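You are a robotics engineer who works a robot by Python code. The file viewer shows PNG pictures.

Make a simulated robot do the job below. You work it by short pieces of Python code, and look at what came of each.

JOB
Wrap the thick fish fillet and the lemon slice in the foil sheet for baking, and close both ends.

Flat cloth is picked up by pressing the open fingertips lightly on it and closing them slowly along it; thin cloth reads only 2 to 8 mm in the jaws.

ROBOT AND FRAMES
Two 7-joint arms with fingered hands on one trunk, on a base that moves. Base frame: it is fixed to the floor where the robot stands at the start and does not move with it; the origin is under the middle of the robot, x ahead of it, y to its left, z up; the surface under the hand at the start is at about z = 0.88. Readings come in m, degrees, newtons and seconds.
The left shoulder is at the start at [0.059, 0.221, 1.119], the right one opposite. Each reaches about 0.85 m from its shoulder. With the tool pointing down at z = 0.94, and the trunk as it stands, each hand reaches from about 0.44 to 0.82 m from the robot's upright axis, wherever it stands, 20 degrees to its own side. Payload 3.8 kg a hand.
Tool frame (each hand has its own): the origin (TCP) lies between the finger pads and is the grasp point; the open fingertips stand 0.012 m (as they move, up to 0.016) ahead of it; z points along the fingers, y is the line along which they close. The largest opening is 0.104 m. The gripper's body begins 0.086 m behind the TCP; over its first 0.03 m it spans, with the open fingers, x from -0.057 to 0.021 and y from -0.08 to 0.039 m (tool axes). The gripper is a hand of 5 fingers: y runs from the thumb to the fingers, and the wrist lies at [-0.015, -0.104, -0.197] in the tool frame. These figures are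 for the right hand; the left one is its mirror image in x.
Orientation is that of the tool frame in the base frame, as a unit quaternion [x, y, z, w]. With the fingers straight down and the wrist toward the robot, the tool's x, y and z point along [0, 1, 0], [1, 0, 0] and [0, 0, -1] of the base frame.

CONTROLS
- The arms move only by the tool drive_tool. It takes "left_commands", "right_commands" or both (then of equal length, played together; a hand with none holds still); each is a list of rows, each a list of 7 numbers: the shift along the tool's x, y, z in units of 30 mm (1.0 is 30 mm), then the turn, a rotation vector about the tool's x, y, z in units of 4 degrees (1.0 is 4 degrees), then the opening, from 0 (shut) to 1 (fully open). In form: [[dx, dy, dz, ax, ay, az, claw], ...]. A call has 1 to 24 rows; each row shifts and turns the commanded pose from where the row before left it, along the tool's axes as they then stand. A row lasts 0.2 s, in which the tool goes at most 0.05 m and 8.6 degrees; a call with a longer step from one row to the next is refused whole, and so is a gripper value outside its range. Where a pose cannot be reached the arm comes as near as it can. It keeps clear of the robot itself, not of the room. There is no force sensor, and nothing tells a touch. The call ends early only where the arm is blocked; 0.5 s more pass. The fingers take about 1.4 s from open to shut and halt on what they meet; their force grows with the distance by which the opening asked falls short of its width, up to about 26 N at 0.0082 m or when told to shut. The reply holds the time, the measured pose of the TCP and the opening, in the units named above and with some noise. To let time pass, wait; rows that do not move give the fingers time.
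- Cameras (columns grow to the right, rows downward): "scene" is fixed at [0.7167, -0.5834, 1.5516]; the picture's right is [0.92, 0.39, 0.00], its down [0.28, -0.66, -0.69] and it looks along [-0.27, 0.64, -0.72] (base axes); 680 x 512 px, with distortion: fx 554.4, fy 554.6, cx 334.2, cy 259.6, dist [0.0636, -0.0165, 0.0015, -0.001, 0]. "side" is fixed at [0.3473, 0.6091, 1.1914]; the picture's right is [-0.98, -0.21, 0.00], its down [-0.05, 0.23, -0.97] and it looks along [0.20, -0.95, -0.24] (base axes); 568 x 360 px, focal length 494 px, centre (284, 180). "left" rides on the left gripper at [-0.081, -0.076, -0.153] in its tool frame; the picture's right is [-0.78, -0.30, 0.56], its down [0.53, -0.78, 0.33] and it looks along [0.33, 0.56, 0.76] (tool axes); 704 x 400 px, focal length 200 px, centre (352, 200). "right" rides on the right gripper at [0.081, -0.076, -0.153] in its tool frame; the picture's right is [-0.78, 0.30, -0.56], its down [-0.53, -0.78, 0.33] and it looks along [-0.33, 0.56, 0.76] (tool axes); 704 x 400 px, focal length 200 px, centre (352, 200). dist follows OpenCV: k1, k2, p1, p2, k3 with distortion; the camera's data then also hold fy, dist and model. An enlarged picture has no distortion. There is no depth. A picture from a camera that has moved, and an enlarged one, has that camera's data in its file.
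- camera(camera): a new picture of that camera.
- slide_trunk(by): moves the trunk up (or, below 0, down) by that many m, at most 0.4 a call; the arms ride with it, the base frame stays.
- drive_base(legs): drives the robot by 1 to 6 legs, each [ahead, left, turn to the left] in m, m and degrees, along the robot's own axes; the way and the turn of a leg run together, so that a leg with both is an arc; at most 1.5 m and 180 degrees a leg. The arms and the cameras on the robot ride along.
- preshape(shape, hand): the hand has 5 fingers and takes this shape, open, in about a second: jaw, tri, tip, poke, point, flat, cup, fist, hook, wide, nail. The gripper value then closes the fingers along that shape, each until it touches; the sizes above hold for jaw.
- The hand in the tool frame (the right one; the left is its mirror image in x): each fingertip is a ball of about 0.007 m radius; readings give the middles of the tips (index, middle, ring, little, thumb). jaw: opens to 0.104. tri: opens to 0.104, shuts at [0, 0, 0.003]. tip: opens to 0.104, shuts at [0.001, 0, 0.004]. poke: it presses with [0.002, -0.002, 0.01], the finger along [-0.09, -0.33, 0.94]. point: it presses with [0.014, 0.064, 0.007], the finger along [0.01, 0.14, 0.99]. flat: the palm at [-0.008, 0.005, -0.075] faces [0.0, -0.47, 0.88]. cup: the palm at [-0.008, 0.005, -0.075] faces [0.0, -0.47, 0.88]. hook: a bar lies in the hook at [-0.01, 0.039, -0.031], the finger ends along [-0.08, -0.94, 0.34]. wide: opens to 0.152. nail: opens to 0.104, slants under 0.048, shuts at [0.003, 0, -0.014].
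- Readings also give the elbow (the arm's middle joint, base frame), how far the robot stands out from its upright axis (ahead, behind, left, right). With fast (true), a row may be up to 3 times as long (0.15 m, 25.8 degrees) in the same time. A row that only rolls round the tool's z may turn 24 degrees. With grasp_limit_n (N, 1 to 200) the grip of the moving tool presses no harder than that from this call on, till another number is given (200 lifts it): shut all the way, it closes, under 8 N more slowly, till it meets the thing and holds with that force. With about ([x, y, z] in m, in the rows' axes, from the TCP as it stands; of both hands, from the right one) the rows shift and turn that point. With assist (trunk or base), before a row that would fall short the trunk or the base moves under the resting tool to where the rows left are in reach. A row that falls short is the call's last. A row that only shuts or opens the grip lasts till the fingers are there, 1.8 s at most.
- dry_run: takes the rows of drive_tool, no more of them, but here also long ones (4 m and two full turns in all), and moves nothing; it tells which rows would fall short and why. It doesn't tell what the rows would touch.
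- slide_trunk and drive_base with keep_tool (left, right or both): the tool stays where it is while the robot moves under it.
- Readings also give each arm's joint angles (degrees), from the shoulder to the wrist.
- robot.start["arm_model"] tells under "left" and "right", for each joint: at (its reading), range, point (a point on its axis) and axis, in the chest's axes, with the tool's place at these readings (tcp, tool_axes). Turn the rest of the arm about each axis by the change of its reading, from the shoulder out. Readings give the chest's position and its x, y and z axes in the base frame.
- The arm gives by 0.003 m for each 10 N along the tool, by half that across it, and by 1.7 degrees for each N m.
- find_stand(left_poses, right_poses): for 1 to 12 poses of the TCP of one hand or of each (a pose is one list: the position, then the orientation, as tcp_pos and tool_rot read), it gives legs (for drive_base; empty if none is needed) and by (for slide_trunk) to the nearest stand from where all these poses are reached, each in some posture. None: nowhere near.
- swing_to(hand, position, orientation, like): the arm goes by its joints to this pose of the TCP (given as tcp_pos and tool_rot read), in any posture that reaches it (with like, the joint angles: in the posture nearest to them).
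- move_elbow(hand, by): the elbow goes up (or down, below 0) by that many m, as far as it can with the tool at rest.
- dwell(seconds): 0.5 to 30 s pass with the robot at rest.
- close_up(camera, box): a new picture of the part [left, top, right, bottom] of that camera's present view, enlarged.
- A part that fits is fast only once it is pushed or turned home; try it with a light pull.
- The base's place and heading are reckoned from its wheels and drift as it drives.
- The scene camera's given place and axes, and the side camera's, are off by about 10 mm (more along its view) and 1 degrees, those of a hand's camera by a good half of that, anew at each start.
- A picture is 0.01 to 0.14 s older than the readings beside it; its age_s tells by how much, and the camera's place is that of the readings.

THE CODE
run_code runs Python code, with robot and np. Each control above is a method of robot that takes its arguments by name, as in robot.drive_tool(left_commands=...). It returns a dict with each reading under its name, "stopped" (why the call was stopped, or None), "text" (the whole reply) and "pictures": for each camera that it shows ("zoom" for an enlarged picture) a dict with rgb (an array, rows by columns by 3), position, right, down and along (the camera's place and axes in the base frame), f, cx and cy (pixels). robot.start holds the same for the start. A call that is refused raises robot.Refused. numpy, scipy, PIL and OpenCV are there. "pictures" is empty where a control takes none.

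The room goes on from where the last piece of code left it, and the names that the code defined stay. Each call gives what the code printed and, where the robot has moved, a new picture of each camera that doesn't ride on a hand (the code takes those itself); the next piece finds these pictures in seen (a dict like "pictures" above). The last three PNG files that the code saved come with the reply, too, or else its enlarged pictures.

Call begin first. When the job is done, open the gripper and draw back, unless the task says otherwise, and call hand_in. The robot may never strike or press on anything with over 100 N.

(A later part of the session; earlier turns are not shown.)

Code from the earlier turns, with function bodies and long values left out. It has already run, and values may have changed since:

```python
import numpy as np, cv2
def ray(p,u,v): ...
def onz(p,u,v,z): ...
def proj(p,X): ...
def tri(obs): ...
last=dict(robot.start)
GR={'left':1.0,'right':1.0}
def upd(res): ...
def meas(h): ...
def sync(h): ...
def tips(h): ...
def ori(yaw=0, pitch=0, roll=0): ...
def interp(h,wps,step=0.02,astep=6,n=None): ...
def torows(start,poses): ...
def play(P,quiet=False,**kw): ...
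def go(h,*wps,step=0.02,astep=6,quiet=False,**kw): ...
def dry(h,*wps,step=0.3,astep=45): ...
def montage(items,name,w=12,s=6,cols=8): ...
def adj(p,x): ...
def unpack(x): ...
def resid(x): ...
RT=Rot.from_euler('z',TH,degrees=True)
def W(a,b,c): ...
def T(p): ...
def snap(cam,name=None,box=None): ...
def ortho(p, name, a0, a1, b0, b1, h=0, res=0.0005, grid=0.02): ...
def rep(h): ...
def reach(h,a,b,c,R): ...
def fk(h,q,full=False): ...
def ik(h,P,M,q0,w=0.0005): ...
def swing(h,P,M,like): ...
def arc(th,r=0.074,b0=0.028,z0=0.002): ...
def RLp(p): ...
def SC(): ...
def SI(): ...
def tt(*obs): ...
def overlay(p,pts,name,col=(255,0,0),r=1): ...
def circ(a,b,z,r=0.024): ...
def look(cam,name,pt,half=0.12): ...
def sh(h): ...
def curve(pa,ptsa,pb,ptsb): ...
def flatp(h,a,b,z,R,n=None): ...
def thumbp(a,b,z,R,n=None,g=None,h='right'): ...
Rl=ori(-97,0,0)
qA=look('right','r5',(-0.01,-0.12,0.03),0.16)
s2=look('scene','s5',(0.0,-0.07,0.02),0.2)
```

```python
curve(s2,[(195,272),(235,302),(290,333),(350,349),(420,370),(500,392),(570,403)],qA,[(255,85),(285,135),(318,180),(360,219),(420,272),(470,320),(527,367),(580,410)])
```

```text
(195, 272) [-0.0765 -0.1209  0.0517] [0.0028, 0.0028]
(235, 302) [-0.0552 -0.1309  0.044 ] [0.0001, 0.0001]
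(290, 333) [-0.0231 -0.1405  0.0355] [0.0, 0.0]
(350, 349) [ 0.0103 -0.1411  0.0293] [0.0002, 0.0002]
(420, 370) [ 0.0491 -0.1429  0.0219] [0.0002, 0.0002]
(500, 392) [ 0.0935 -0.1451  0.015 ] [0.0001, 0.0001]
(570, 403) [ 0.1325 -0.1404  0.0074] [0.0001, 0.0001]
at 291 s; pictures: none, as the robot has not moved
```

```python
Rr=ori(88,38,0)
go('right',(None,None,0.28,2),(None,None,None,1))
go('right',thumbp(-0.012,-0.175,0.028,Rr),thumbp(-0.012,-0.150,0.019,Rr),thumbp(-0.012,-0.126,0.016,Rr),step=0.007)
print(T(tips('right'))[[0,4]],last['right_joint angles'])
qA=look('right','r5',(-0.012,-0.125,0.03),0.11)
```

```text
right T pos [ 0.0003 -0.2345  0.0596] err mm [ 0.3  0.5 -0.4] ang [-0.  -0.1  0.1] open 0.0289
right T pos [-0.0113 -0.1109  0.0314] err mm [ 0.2 -0.2 -0.7] ang [-0.  -0.1  0.1] open 0.0285
[[-0.0108 -0.0916  0.0411]
 [-0.0118 -0.1262  0.0153]] [72.6, 70.7, -77.6, 104.3, 157.3, -52.6, -92.1]
at 297 s; pictures: scene, side, r5.png
```

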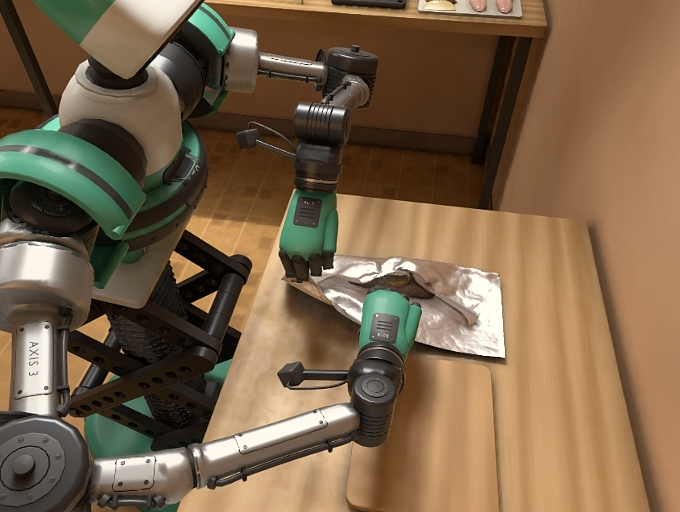

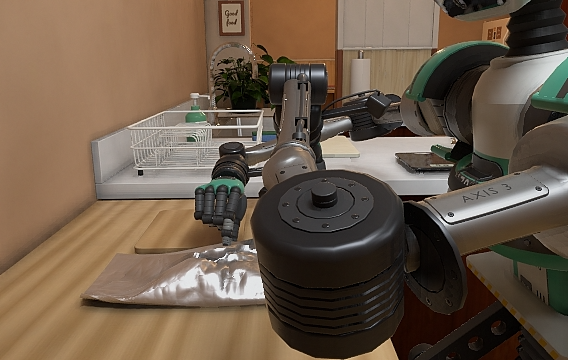

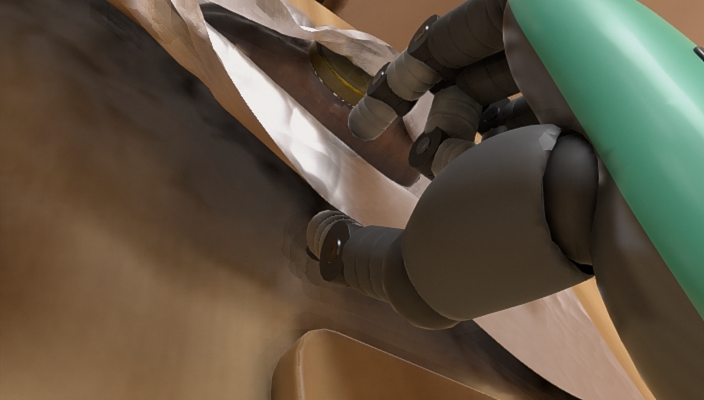

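```python
go('right',(W(-0.012,-0.119,0.031),None,0.0,6),(None,None,0,2),grasp_limit_n=8)
wr=[];wl=[]
for t in np.linspace(0,1,15)[1:]:
    th=19+t*(88-19)
    wr.append((W(-0.012,-0.038-0.086*np.cos(np.radians(th)),0.004+0.086*np.sin(np.radians(th))),ori(88,38-38*t,0),None,1))
    tl=max(58,min(88,th+8)) 
    wl.append((W(-0.136-0.004*t,-0.040-0.091*np.cos(np.radians(tl)),0.003+0.091*np.sin(np.radians(tl))),ori(-92,-5+5*t,0),None,1))
play({'right':interp('right',wr),'left':interp('left',wl)})
qA=look('right','r5',(-0.03,-0.05,0.05),0.2)
s2=look('scene','s5',(0.0,-0.04,0.04),0.22)
```

```text
right T pos [-0.0111 -0.1199  0.0308] err mm [ 0.9 -0.9 -0.2] ang [-0.  -0.1  0.1] open 0.0062
right T pos [-0.0119 -0.0415  0.0894] err mm [ 0.1 -0.5 -0.5] ang [-0.  -0.1  0. ] open 0.006
left T pos [-0.1394 -0.0415  0.0908] err mm [ 0.6  1.7 -3.1] ang [ 0.   0.1 -0.1] open 0.0074
at 302 s; pictures: scene, side, r5.png, s5.png
```

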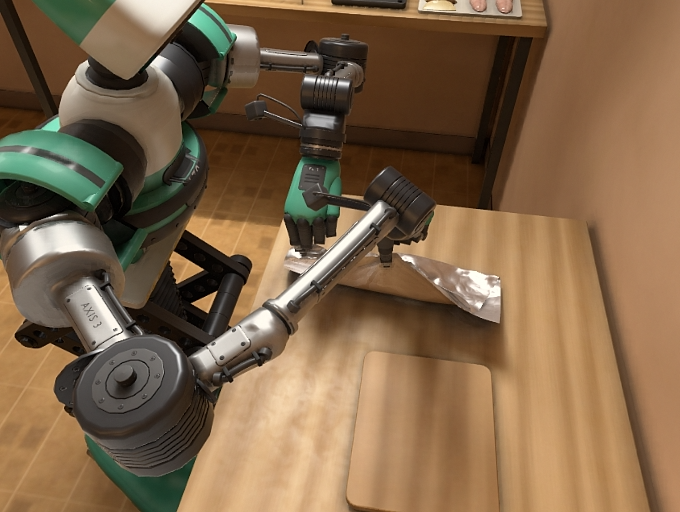

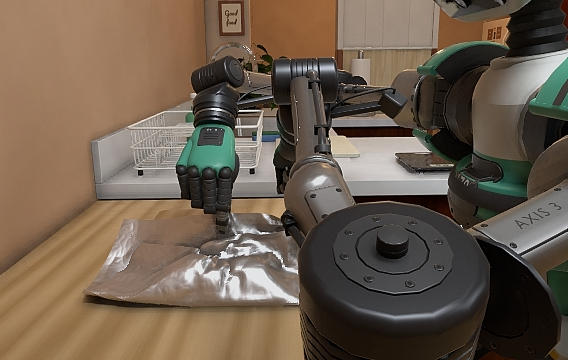

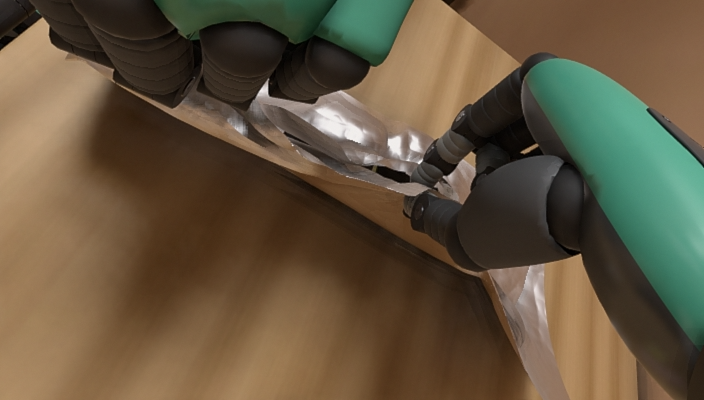

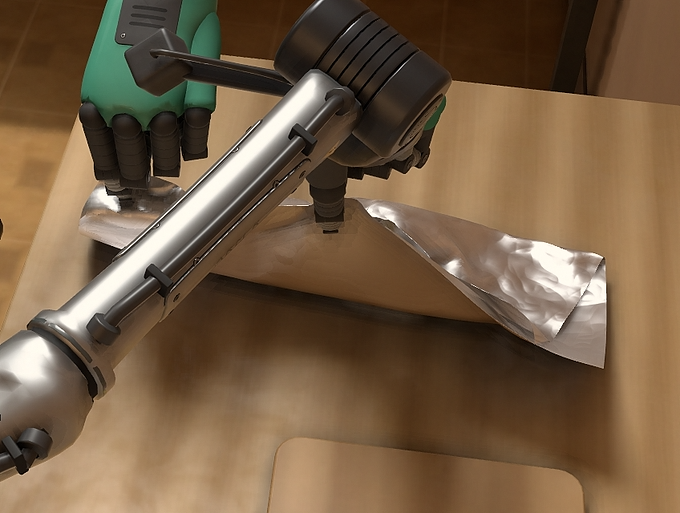

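```python
go('left',(None,None,0.22,3),(None,None,None,1),(W(-0.14,-0.036,0.125),None,None,3),(W(-0.13,0.06,0.15),ori(-90,10,0)),(W(-0.02,0.16,0.15),ori(-90,10,0)),step=0.02)
go('right',(W(-0.012,-0.022,0.088),ori(88,-8,0),None,3),(W(-0.012,-0.010,0.083),ori(88,-14,0),None,3))
pB=look('left','l5',(0.0,-0.03,0.05),0.24)
s2=look('scene','s5',(0.0,-0.04,0.04),0.22)
```

```text
left T pos [-0.0191  0.1608  0.1457] err mm [ 0.9  0.8 -4.3] ang [ 0.2  0.2 -0.1] open 0.0236
right T pos [-0.0123 -0.0103  0.0836] err mm [-0.3 -0.3  0.6] ang [-0.2  0.2  0.2] open 0.006
at 309 s; pictures: scene, side, l5.png, s5.png
```

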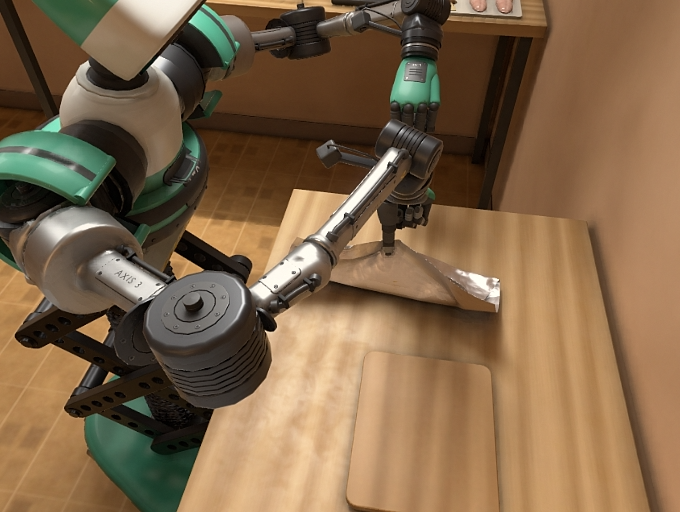

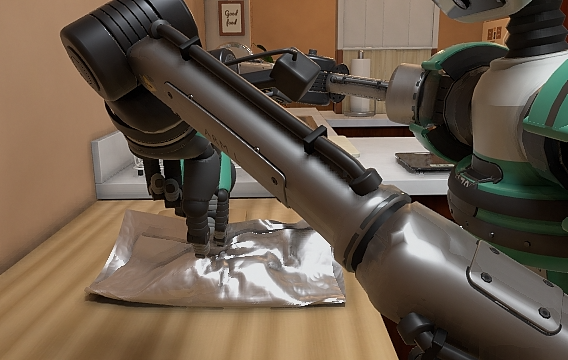

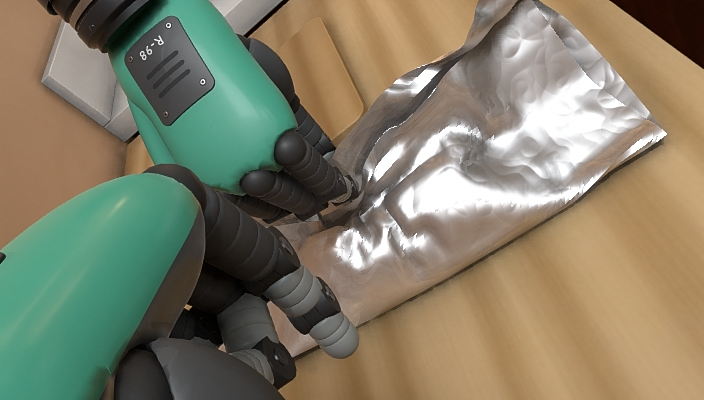

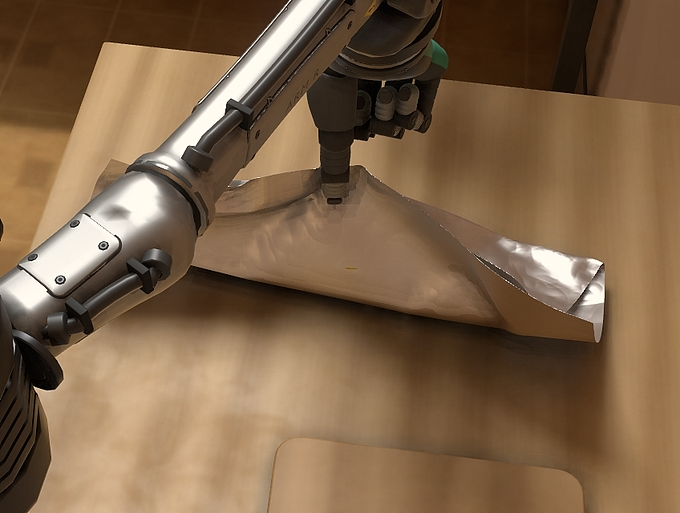

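```python
go('right',(W(-0.012,-0.025,0.087),ori(88,-6,0),None,3),(W(-0.012,-0.034,0.089),ori(88,0,0),0.3,3),(None,None,None,1),(W(-0.012,-0.040,0.135),None,None,4),(W(0.0,-0.17,0.14),ori(88,20,0)),step=0.02)
go('left',(W(0.02,0.09,0.16),ori(-90,0,0)),step=0.02)
pB=look('left','l5',(0.0,-0.03,0.05),0.24)
qA=look('right','r5',(0.0,-0.05,0.05),0.24)
s2=look('scene','s5',(0.0,-0.04,0.04),0.22)
```

```text
right T pos [ 0.001  -0.1705  0.1393] err mm [ 1.  -0.5 -0.7] ang [ 0.  -0.2 -0.2] open 0.033
left T pos [0.0213 0.0915 0.1574] err mm [ 1.3  1.5 -2.6] ang [ 0.5  0.1 -0.1] open 0.0236
at 315 s; pictures: scene, side, l5.png, r5.png, s5.png
```

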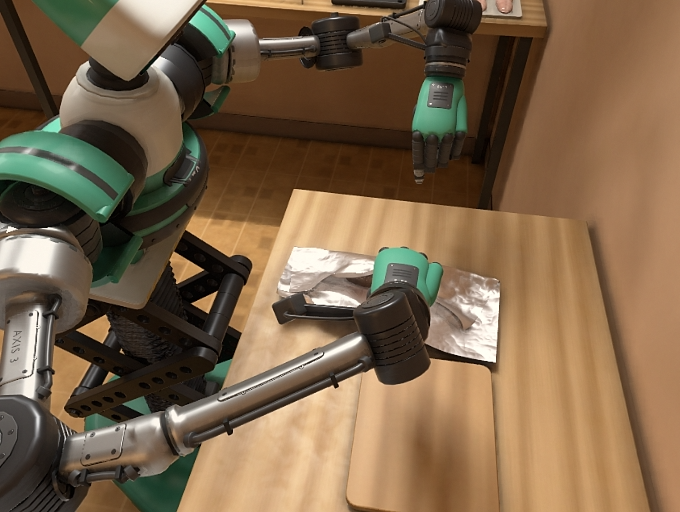

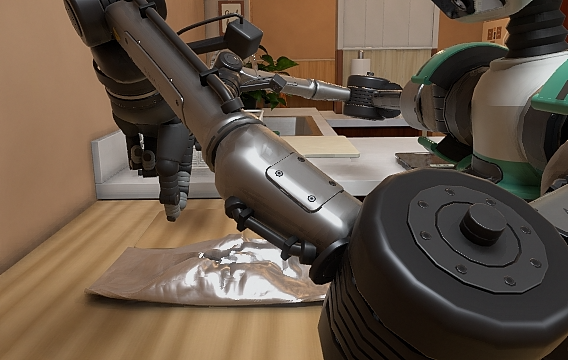

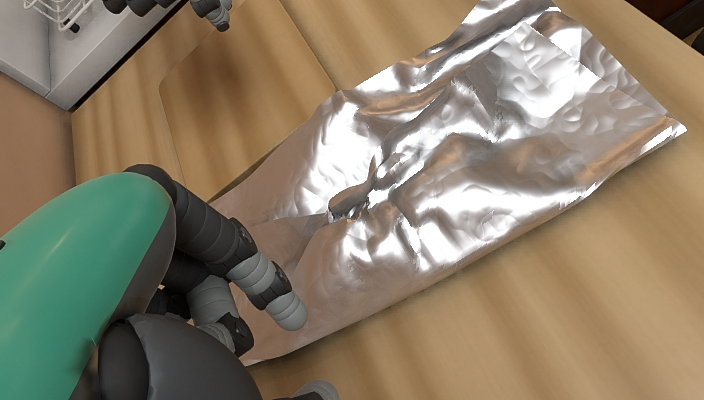

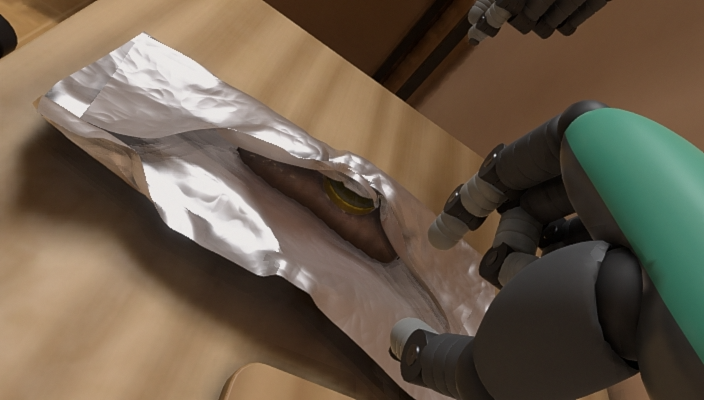

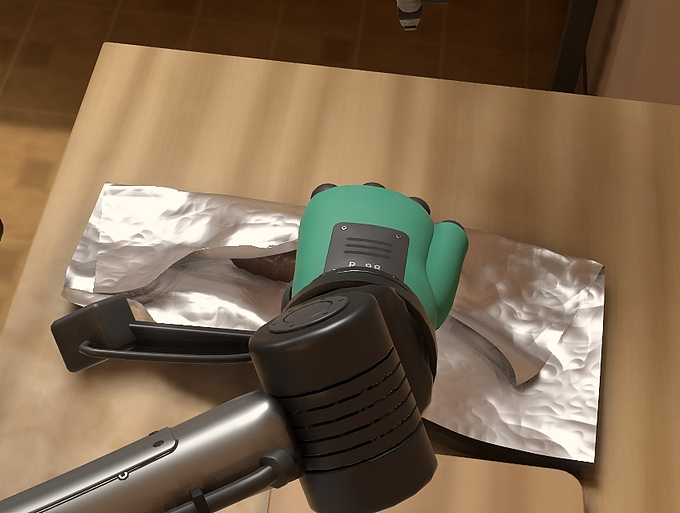

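```python
curve(pB,[(440,42),(400,62),(360,85),(338,91),(320,105),(270,152),(212,205)],qA,[(140,160),(152,200),(168,228),(220,255),(265,276),(280,275),(308,293),(350,340),(400,390),(440,430)])
print('FR',tt((s2,594,463),(SI(),129,247)))
print('lemon?',T(onz(qA,352,200,.879+.033)))
print('left crease ends',tt((s2,106,184),(qA,146,33),(pB,686,130)),tt((s2,604,261),(SI(),85,290)))
```

```text
(440, 42) [-0.1075 -0.1111  0.04  ] [0.0, 0.0]
(400, 62) [-0.0783 -0.1247  0.0352] [0.0001, 0.0001]
(360, 85) [-0.0447 -0.1277  0.0389] [0.0, 0.0]
(338, 91) [-0.0288 -0.1288  0.0471] [0.0, 0.0]
(320, 105) [-0.0111 -0.1302  0.0458] [0.0001, 0.0001]
(270, 152) [ 0.0505 -0.142   0.0274] [0.0002, 0.0002]
(212, 205) [ 0.1271 -0.1493  0.0067] [0.0082, 0.0082]
FR (array([ 0.1587, -0.155 ,  0.0159]), [0.0015, 0.0015])
lemon? [ 0.0058 -0.0306  0.033 ]
left crease ends (array([-0.1741,  0.0306,  0.0136]), [0.0032, 0.0022, 0.0019]) (array([0.1694, 0.0059, 0.0184]), [0.0016, 0.0016])
at 315 s; pictures: none, as the robot has not moved
```

```python
go('right',(W(0.06,-0.33,0.10),ori(85,25,0)),step=0.03)
Rl=ori(-90,-30,0)
Pg=np.array([0.002,-0.112,0.041]);zt=RT.inv().apply(Rl.apply([0,0,1]))
go('left',(W(0.0,-0.05,0.16),ori(-90,-15,0),0.42),(W(*(Pg-0.06*zt)),Rl),step=0.025)
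go('left',(W(*Pg),),step=0.008)
print(T(tips('left')),last['left_joint angles'])
pB=look('left','l5',Pg,0.12)
qA=look('right','r5',Pg,0.14)
```

```text
right T pos [ 0.0615 -0.33    0.0988] err mm [ 1.5  0.  -1.2] ang [ 0.3  0.1 -0.1] open 0.0333
left T pos [ 0.0028 -0.1408  0.0905] err mm [ 0.8  1.2 -2.5] ang [0.2 0.2 0. ] open 0.0438
left T pos [ 0.002  -0.1095  0.0383] err mm [ 0.   2.5 -2.7] ang [0.1 0.2 0. ] open 0.0438
[[ 0.0032 -0.1328  0.0203]
 [ 0.011  -0.1307  0.0802]
 [ 0.0277 -0.1319  0.0897]
 [ 0.0383 -0.1335  0.0957]
 [ 0.0019 -0.0814  0.0498]] [101.0, -5.0, -87.7, 67.1, 92.5, -85.9, -18.5]
at 322 s; pictures: scene, side, l5.png, r5.png
```

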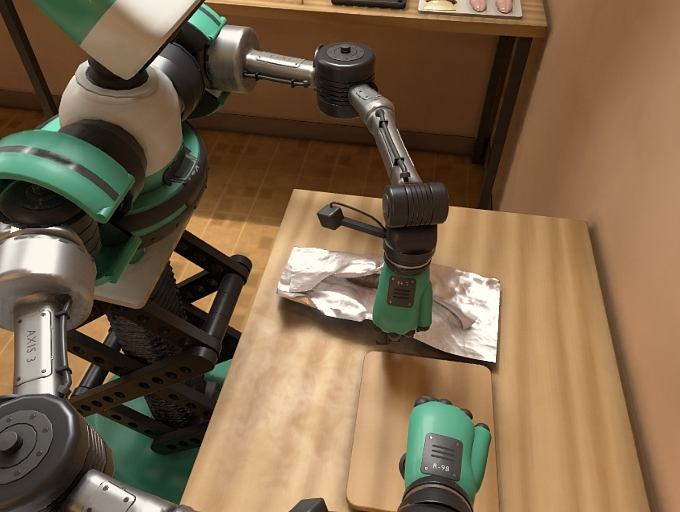

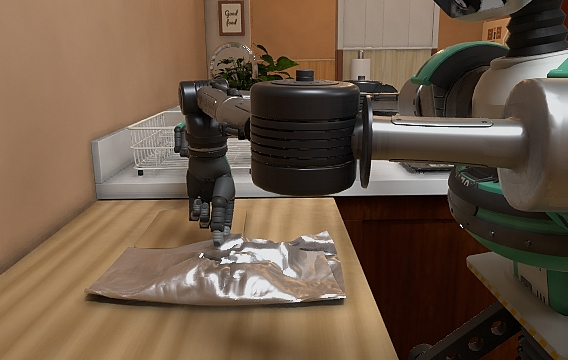

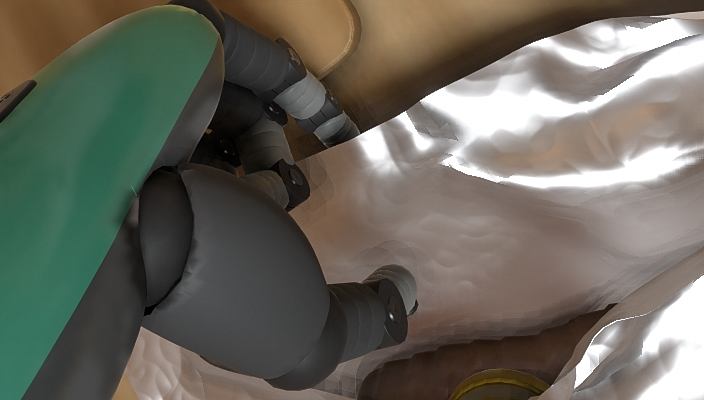

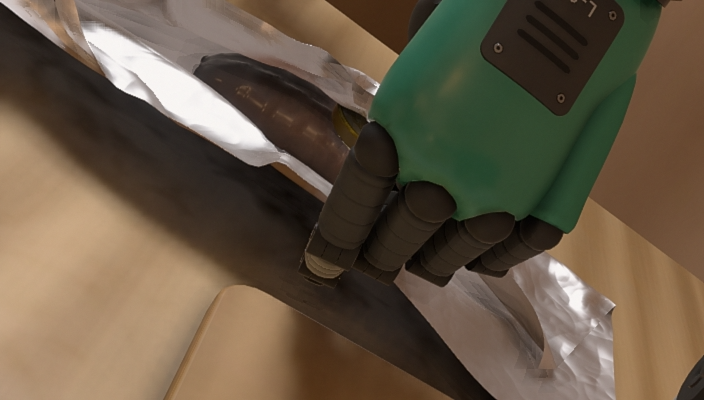

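```python
go('left',(W(0.002,-0.117,0.043),None,0.0,6),(None,None,0,2),grasp_limit_n=8)
print(T(tips('left'))[[0,4]])
wps=[]
for th in np.linspace(32,88,11):
    wps.append((W(0.002,-0.036-0.089*np.cos(np.radians(th)),0.006+0.089*np.sin(np.radians(th))),ori(-90,-30+(th-26)*30/62,0),None,1))
go('left',*wps)
pB=look('left','l4',(0.0,-0.03,0.05),0.2)
wps=[]
for th in np.linspace(98,140,6):
    wps.append((W(0.002,-0.038-0.049*np.cos(np.radians(th)),0.046+0.049*np.sin(np.radians(th))),ori(-90,(th-88)*0.6,0),None,1))
go('left',*wps)
qA=look('right','r5',(0,-0.04,0.04),0.24)
s2=look('scene','s5',(0.0,-0.02,0.04),0.22)
```

```text
left T pos [ 0.0027 -0.1152  0.0404] err mm [ 0.7  1.8 -2.6] ang [0.1 0.2 0. ] open 0.0077
[[ 0.001  -0.1177  0.0357]
 [ 0.0021 -0.1079  0.0434]]
left T pos [ 0.0023 -0.0368  0.0931] err mm [ 0.3  2.3 -1.8] ang [-0.  -0.1 -0.3] open 0.0047
left T pos [ 0.0016 -0.0006  0.0738] err mm [-0.4 -0.1 -3.7] ang [ 0.5 -0.  -0.1] open 0.0046
at 331 s; pictures: scene, side, l4.png, r5.png, s5.png
```

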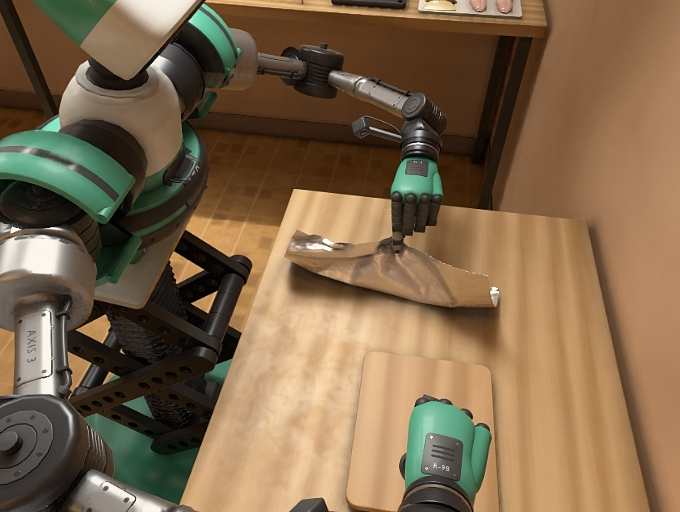

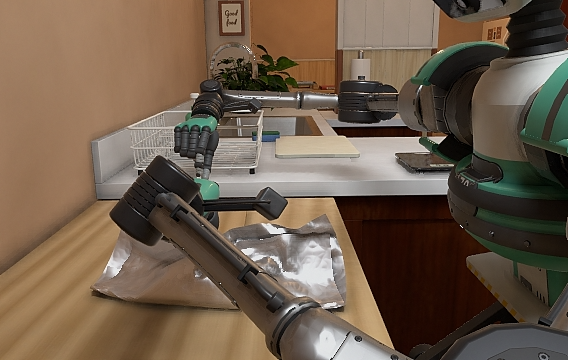

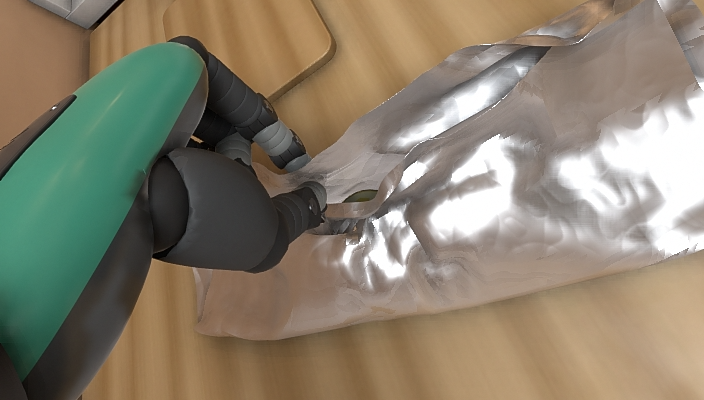

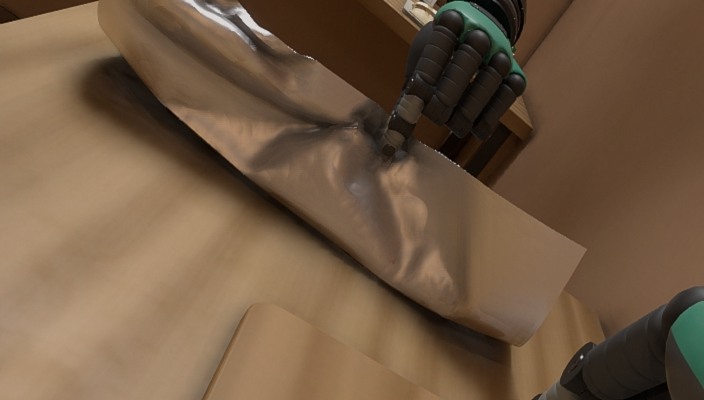

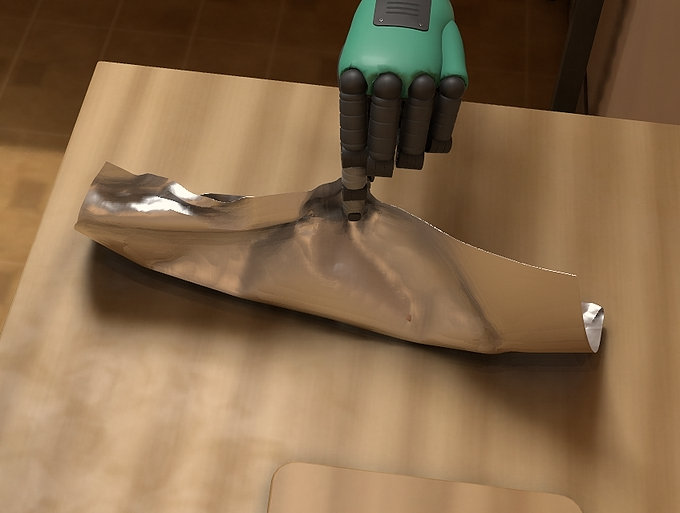

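```python
go('left',(W(0.002,0.000,0.067),ori(-90,36,0),None,3))
upd(robot.preshape(shape='flat',hand='right'));GR['right']=1.0
go('right',(W(0.06,-0.30,0.12),ori(85,15,0)),step=0.03)
qA=look('right','r5',(0,-0.04,0.04),0.26)
s2=look('scene','s5',(0.0,-0.02,0.04),0.22)
d=look('side','d5',(0.0,0.0,0.04),0.22)
```

```text
left T pos [0.0013 0.0019 0.063 ] err mm [-0.7  1.9 -4. ] ang [ 0.1  0.2 -0.1] open 0.0046
right T pos [ 0.061  -0.3002  0.1191] err mm [ 1.  -0.2 -0.9] ang [-0.  -0.1 -0.1] open 0.0
at 334 s; pictures: scene, side, r5.png, s5.png, d5.png
```

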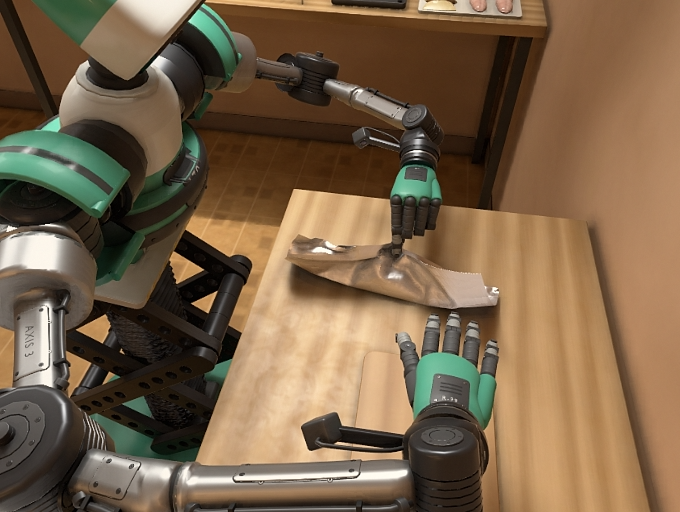

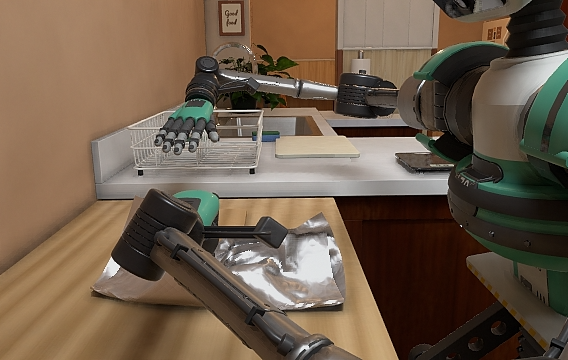

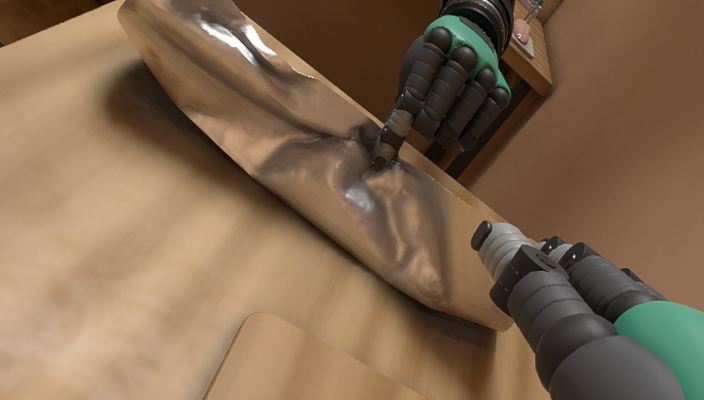

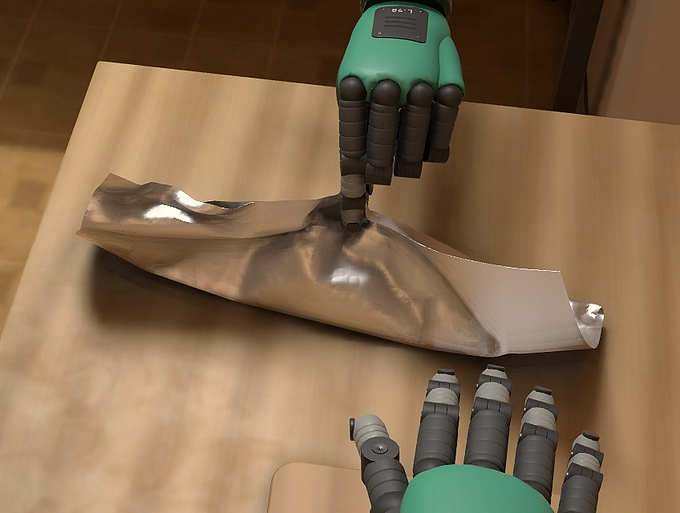

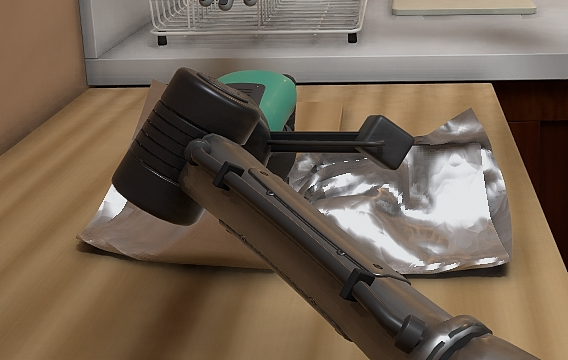

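```python
print('FR',tt((s2,560,271),(d,153,80)))
print('far left crease',tt((s2,603,307),(d,77,236)))
print('far loop',tt((s2,594,349),(qA,507,331)))
print('NR',tt((s2,109,173),(d,471,108)))
print('near bend',tt((s2,75,233),(qA,117,14)))
print('near left crease',T(onz(d,510,260,.886)))
curve(s2,[(160,274),(240,302),(330,324),(430,350),(500,356)],qA,[(125,35),(165,95),(200,130),(260,182),(330,240),(390,285),(435,310),(507,331)])
```

```text
FR (array([ 0.1205, -0.0871,  0.1209]), [0.0009, 0.0009])
far left crease (array([ 0.1685, -0.0112,  0.0139]), [0.0015, 0.0015])
far loop (array([ 0.1574, -0.0628,  0.0339]), [0.0019, 0.0019])
NR (array([-0.1477, -0.0375,  0.1076]), [0.0002, 0.0002])
near bend (array([-0.1723, -0.0377,  0.0508]), [0.0002, 0.0002])
near left crease [-0.1729  0.0264  0.007 ]
(160, 274) [-0.1191 -0.029   0.0122] [0.0, 0.0]
(240, 302) [-0.0631 -0.0437  0.0113] [0.0, 0.0]
(330, 324) [-0.0035 -0.0467  0.0045] [0.0001, 0.0001]
(430, 350) [ 0.0613 -0.0621  0.0101] [0.0002, 0.0002]
(500, 356) [ 0.1037 -0.0687  0.0208] [0.0002, 0.0002]
at 334 s; pictures: none, as the robot has not moved
```

```python
Rf=ori(86,12,0)
go('right',flatp('right',0.125,-0.14,0.11,Rf),flatp('right',0.125,-0.115,0.088,Rf),step=0.02)
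go('right',flatp('right',0.128,-0.06,0.085,Rf),flatp('right',0.133,-0.025,0.068,Rf),flatp('right',0.138,-0.008,0.05,Rf),step=0.007)
print(T(tips('right')),last['right_joint angles'])
s2=look('scene','s5',(0.05,-0.02,0.03),0.2)
d=look('side','d5',(0.08,0.0,0.03),0.15)
qA=look('right','r5',(0.06,-0.04,0.03),0.2)
```

```text
right T pos [ 0.1092 -0.2112  0.0496] err mm [ 1.1  0.5 -1. ] ang [ 0.1  0.1 -0.1] open 0.0
right T pos [ 0.1219 -0.1044  0.0116] err mm [ 0.8  0.3 -1. ] ang [ 0.1  0.1 -0.1] open 0.0
[[ 0.1169 -0.0145  0.0564]
 [ 0.1393 -0.0057  0.0519]
 [ 0.1609 -0.0156  0.0563]
 [ 0.1817 -0.0416  0.0623]
 [ 0.0857 -0.056   0.0696]] [88.2, 44.0, -81.3, 74.0, 126.1, -63.8, -67.4]
at 341 s; pictures: scene, side, s5.png, d5.png, r5.png
```

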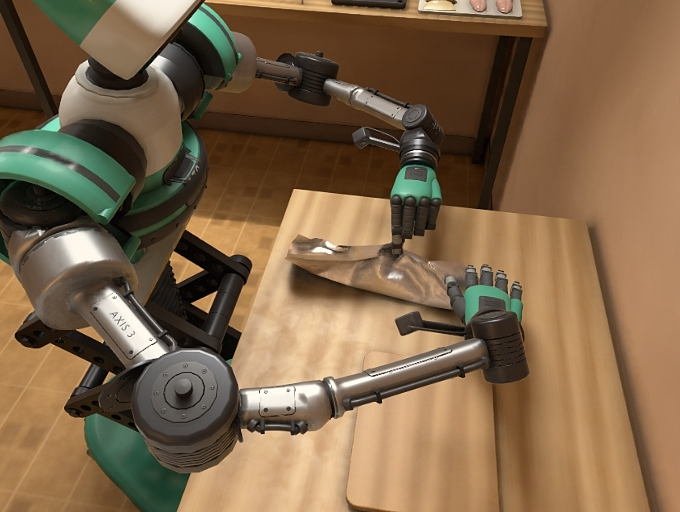

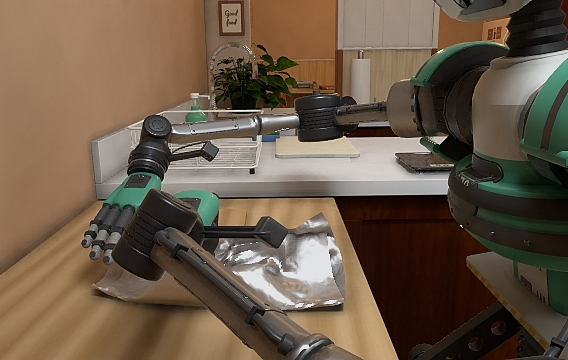

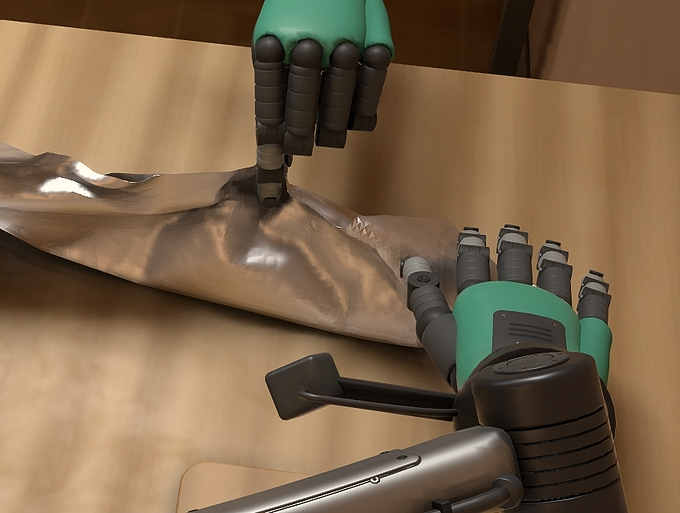

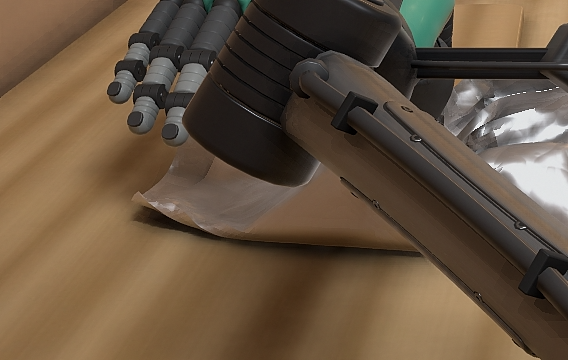

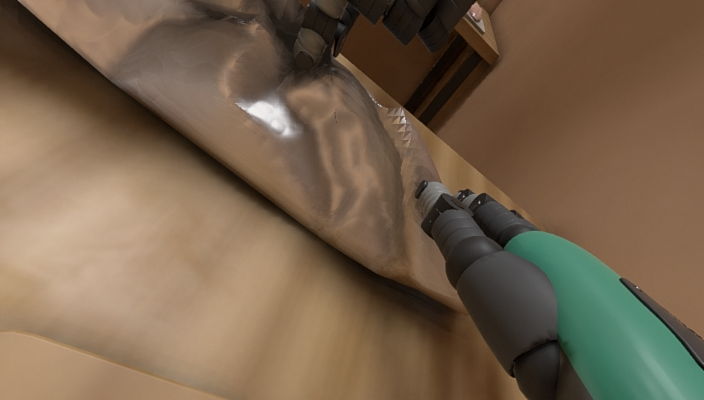

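```python
Rf=ori(86,17,0)
go('right',flatp('right',0.142,0.0,0.03,Rf),flatp('right',0.143,0.003,0.0105,ori(86,19,0)),(None,None,None,2),step=0.005)
print(T(tips('right')))
s2=look('scene','s4',(0.05,-0.02,0.02),0.2)
Rf=ori(86,10,0)
go('right',flatp('right',0.143,0.0,0.028,Rf,3),flatp('right',0.135,-0.052,0.030,Rf,5))
s2=look('scene','s5',(0.05,-0.02,0.02),0.2)
qA=look('right','r5',(0.09,-0.04,0.02),0.2)
```

```text
right T pos [ 0.1261 -0.0884 -0.0389] err mm [-0.4  0.  -0.4] ang [ 0.  -0.2 -0.1] open 0.0
[[ 0.1203 -0.0046  0.0163]
 [ 0.1427  0.0047  0.0132]
 [ 0.1644 -0.0056  0.0167]
 [ 0.1851 -0.0322  0.0198]
 [ 0.0891 -0.0473  0.024 ]]
right T pos [ 0.1188 -0.1483 -0.005 ] err mm [ 0.8  1.6 -1. ] ang [ 0.1  0.  -0. ] open 0.0
at 347 s; pictures: scene, side, s4.png, s5.png, r5.png
```

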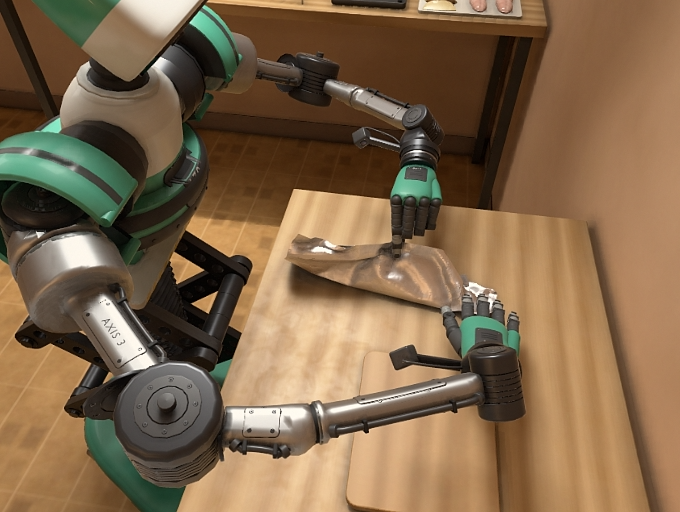

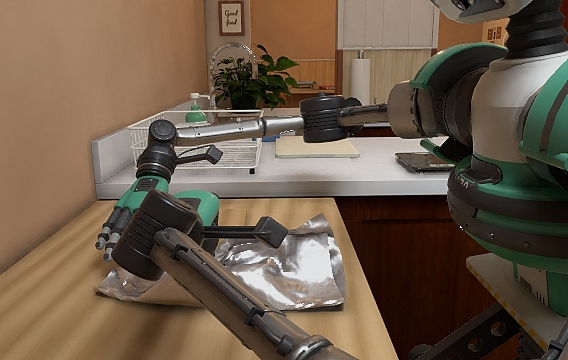

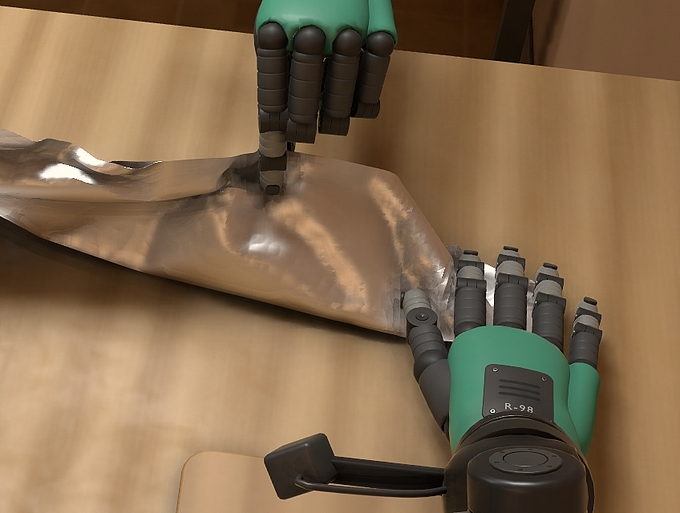

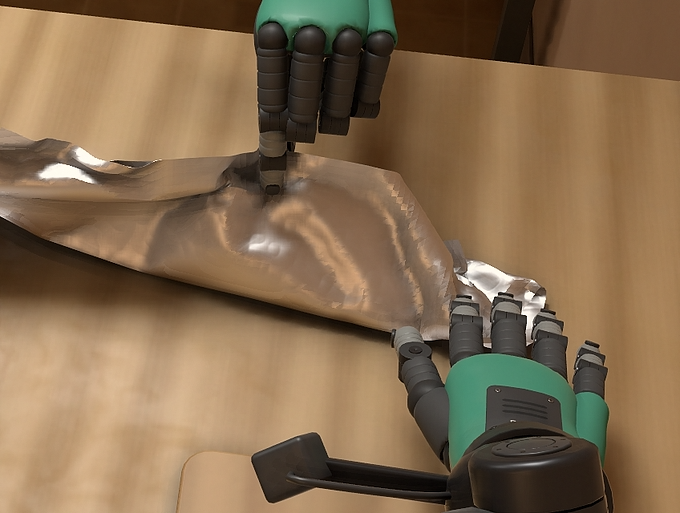

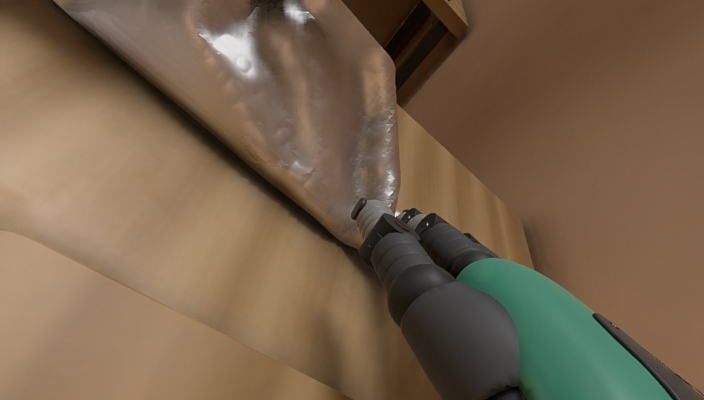

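```python
go('right',flatp('right',0.135,-0.050,0.010,Rf,5),(None,None,None,2))
print(T(tips('right')))
go('right',flatp('right',0.135,-0.055,0.05,Rf,4),flatp('right',0.17,-0.12,0.14,ori(80,0,0)),step=0.025)
s2=look('scene','s5',(0.05,-0.02,0.02),0.2)
qA=look('right','r5',(0.08,-0.02,0.02),0.18)
d=look('side','d5',(0.08,0.0,0.03),0.15)
```

```text
right T pos [ 0.1193 -0.1488 -0.0245] err mm [ 1.3 -0.9 -0.5] ang [ 0.3  0.1 -0. ] open 0.0
[[ 0.1142 -0.0577  0.0172]
 [ 0.1365 -0.0494  0.014 ]
 [ 0.1583 -0.0586  0.0172]
 [ 0.1792 -0.0844  0.0239]
 [ 0.0832 -0.0987  0.032 ]]
right T pos [ 0.1446 -0.2213  0.1237] err mm [ 2.4 -1.3 -0. ] ang [-0.   0.4 -0.1] open 0.0
at 351 s; pictures: scene, side, s5.png, r5.png, d5.png
```

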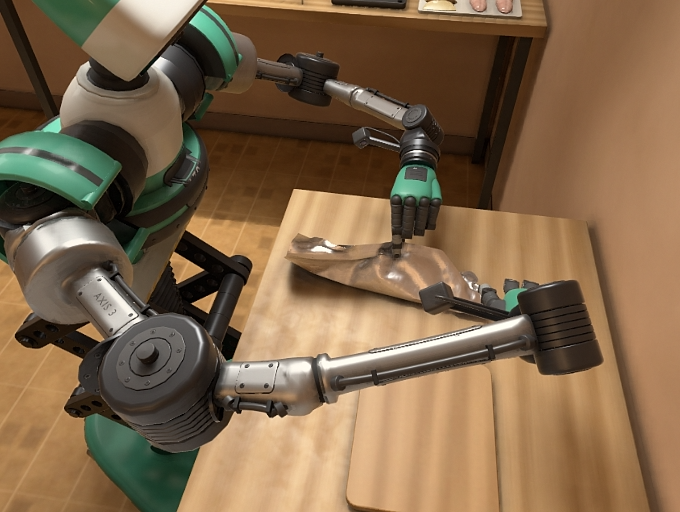

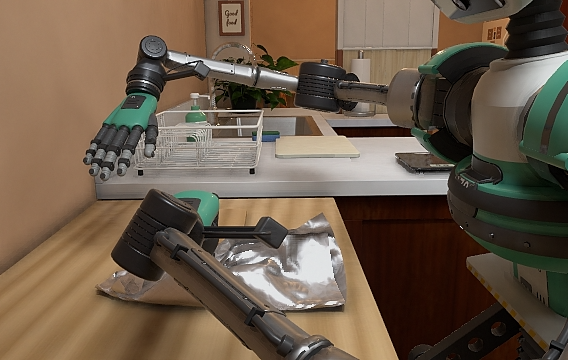

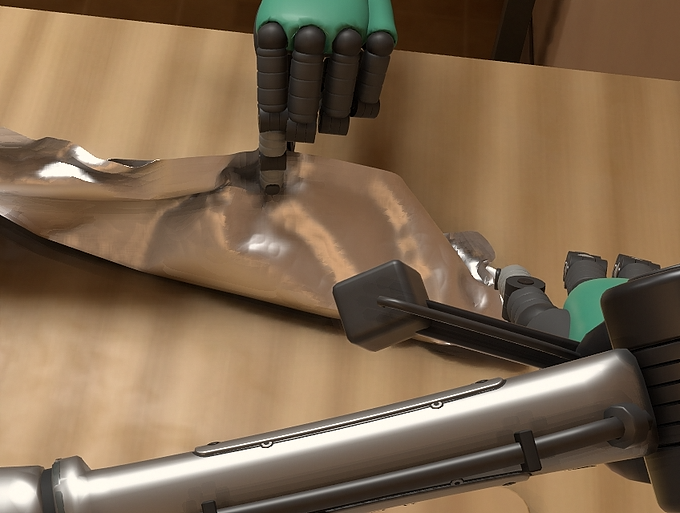

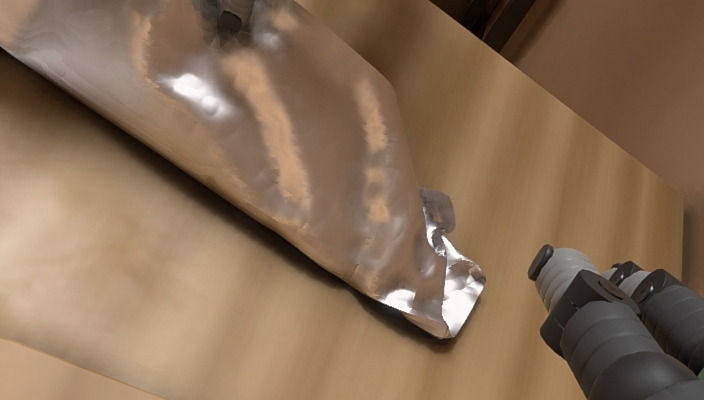

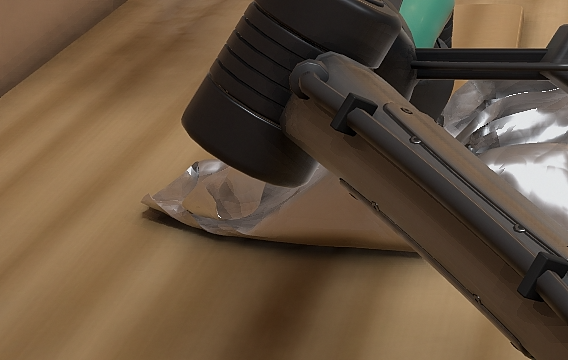

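```python
print('FR corner',tt((s2,399,174),(qA,388,85)))
print('tail L',tt((qA,486,277),(d,141,200)))
Rf=ori(86,12,0)
go('right',flatp('right',0.05,-0.16,0.14,Rf),flatp('right',-0.14,-0.12,0.12,Rf),flatp('right',-0.142,-0.075,0.088,Rf),step=0.025)
print(T(tips('right')),last['right_joint angles'])
go('right',flatp('right',-0.142,-0.015,0.085,Rf),flatp('right',-0.144,0.02,0.066,Rf),step=0.007)
s2=look('scene','s5',(-0.08,-0.0,0.03),0.18)
qA=look('right','r5',(-0.10,0.0,0.03),0.18)
d=look('side','d5',(-0.12,0.0,0.04),0.13)
```

```text
FR corner (array([ 0.0705, -0.0068,  0.0797]), [0.0024, 0.0024])
tail L (array([ 0.1627, -0.0131,  0.0139]), [0.0004, 0.0004])
right T pos [-0.1575 -0.1711  0.0511] err mm [1.4 0.6 0.5] ang [-0. -0. -0.] open 0.0
[[-0.1631 -0.0814  0.0952]
 [-0.1405 -0.0729  0.0926]
 [-0.1187 -0.0822  0.0956]
 [-0.0979 -0.1082  0.1017]
 [-0.1938 -0.1227  0.1089]] [87.2, 101.3, -81.5, 139.8, 130.5, -55.5, -62.0]
right T pos [-0.1587 -0.0766  0.028 ] err mm [ 2.2  0.2 -0.6] ang [ 0.1 -0.1 -0. ] open 0.0
at 359 s; pictures: scene, side, s5.png, r5.png, d5.png
```

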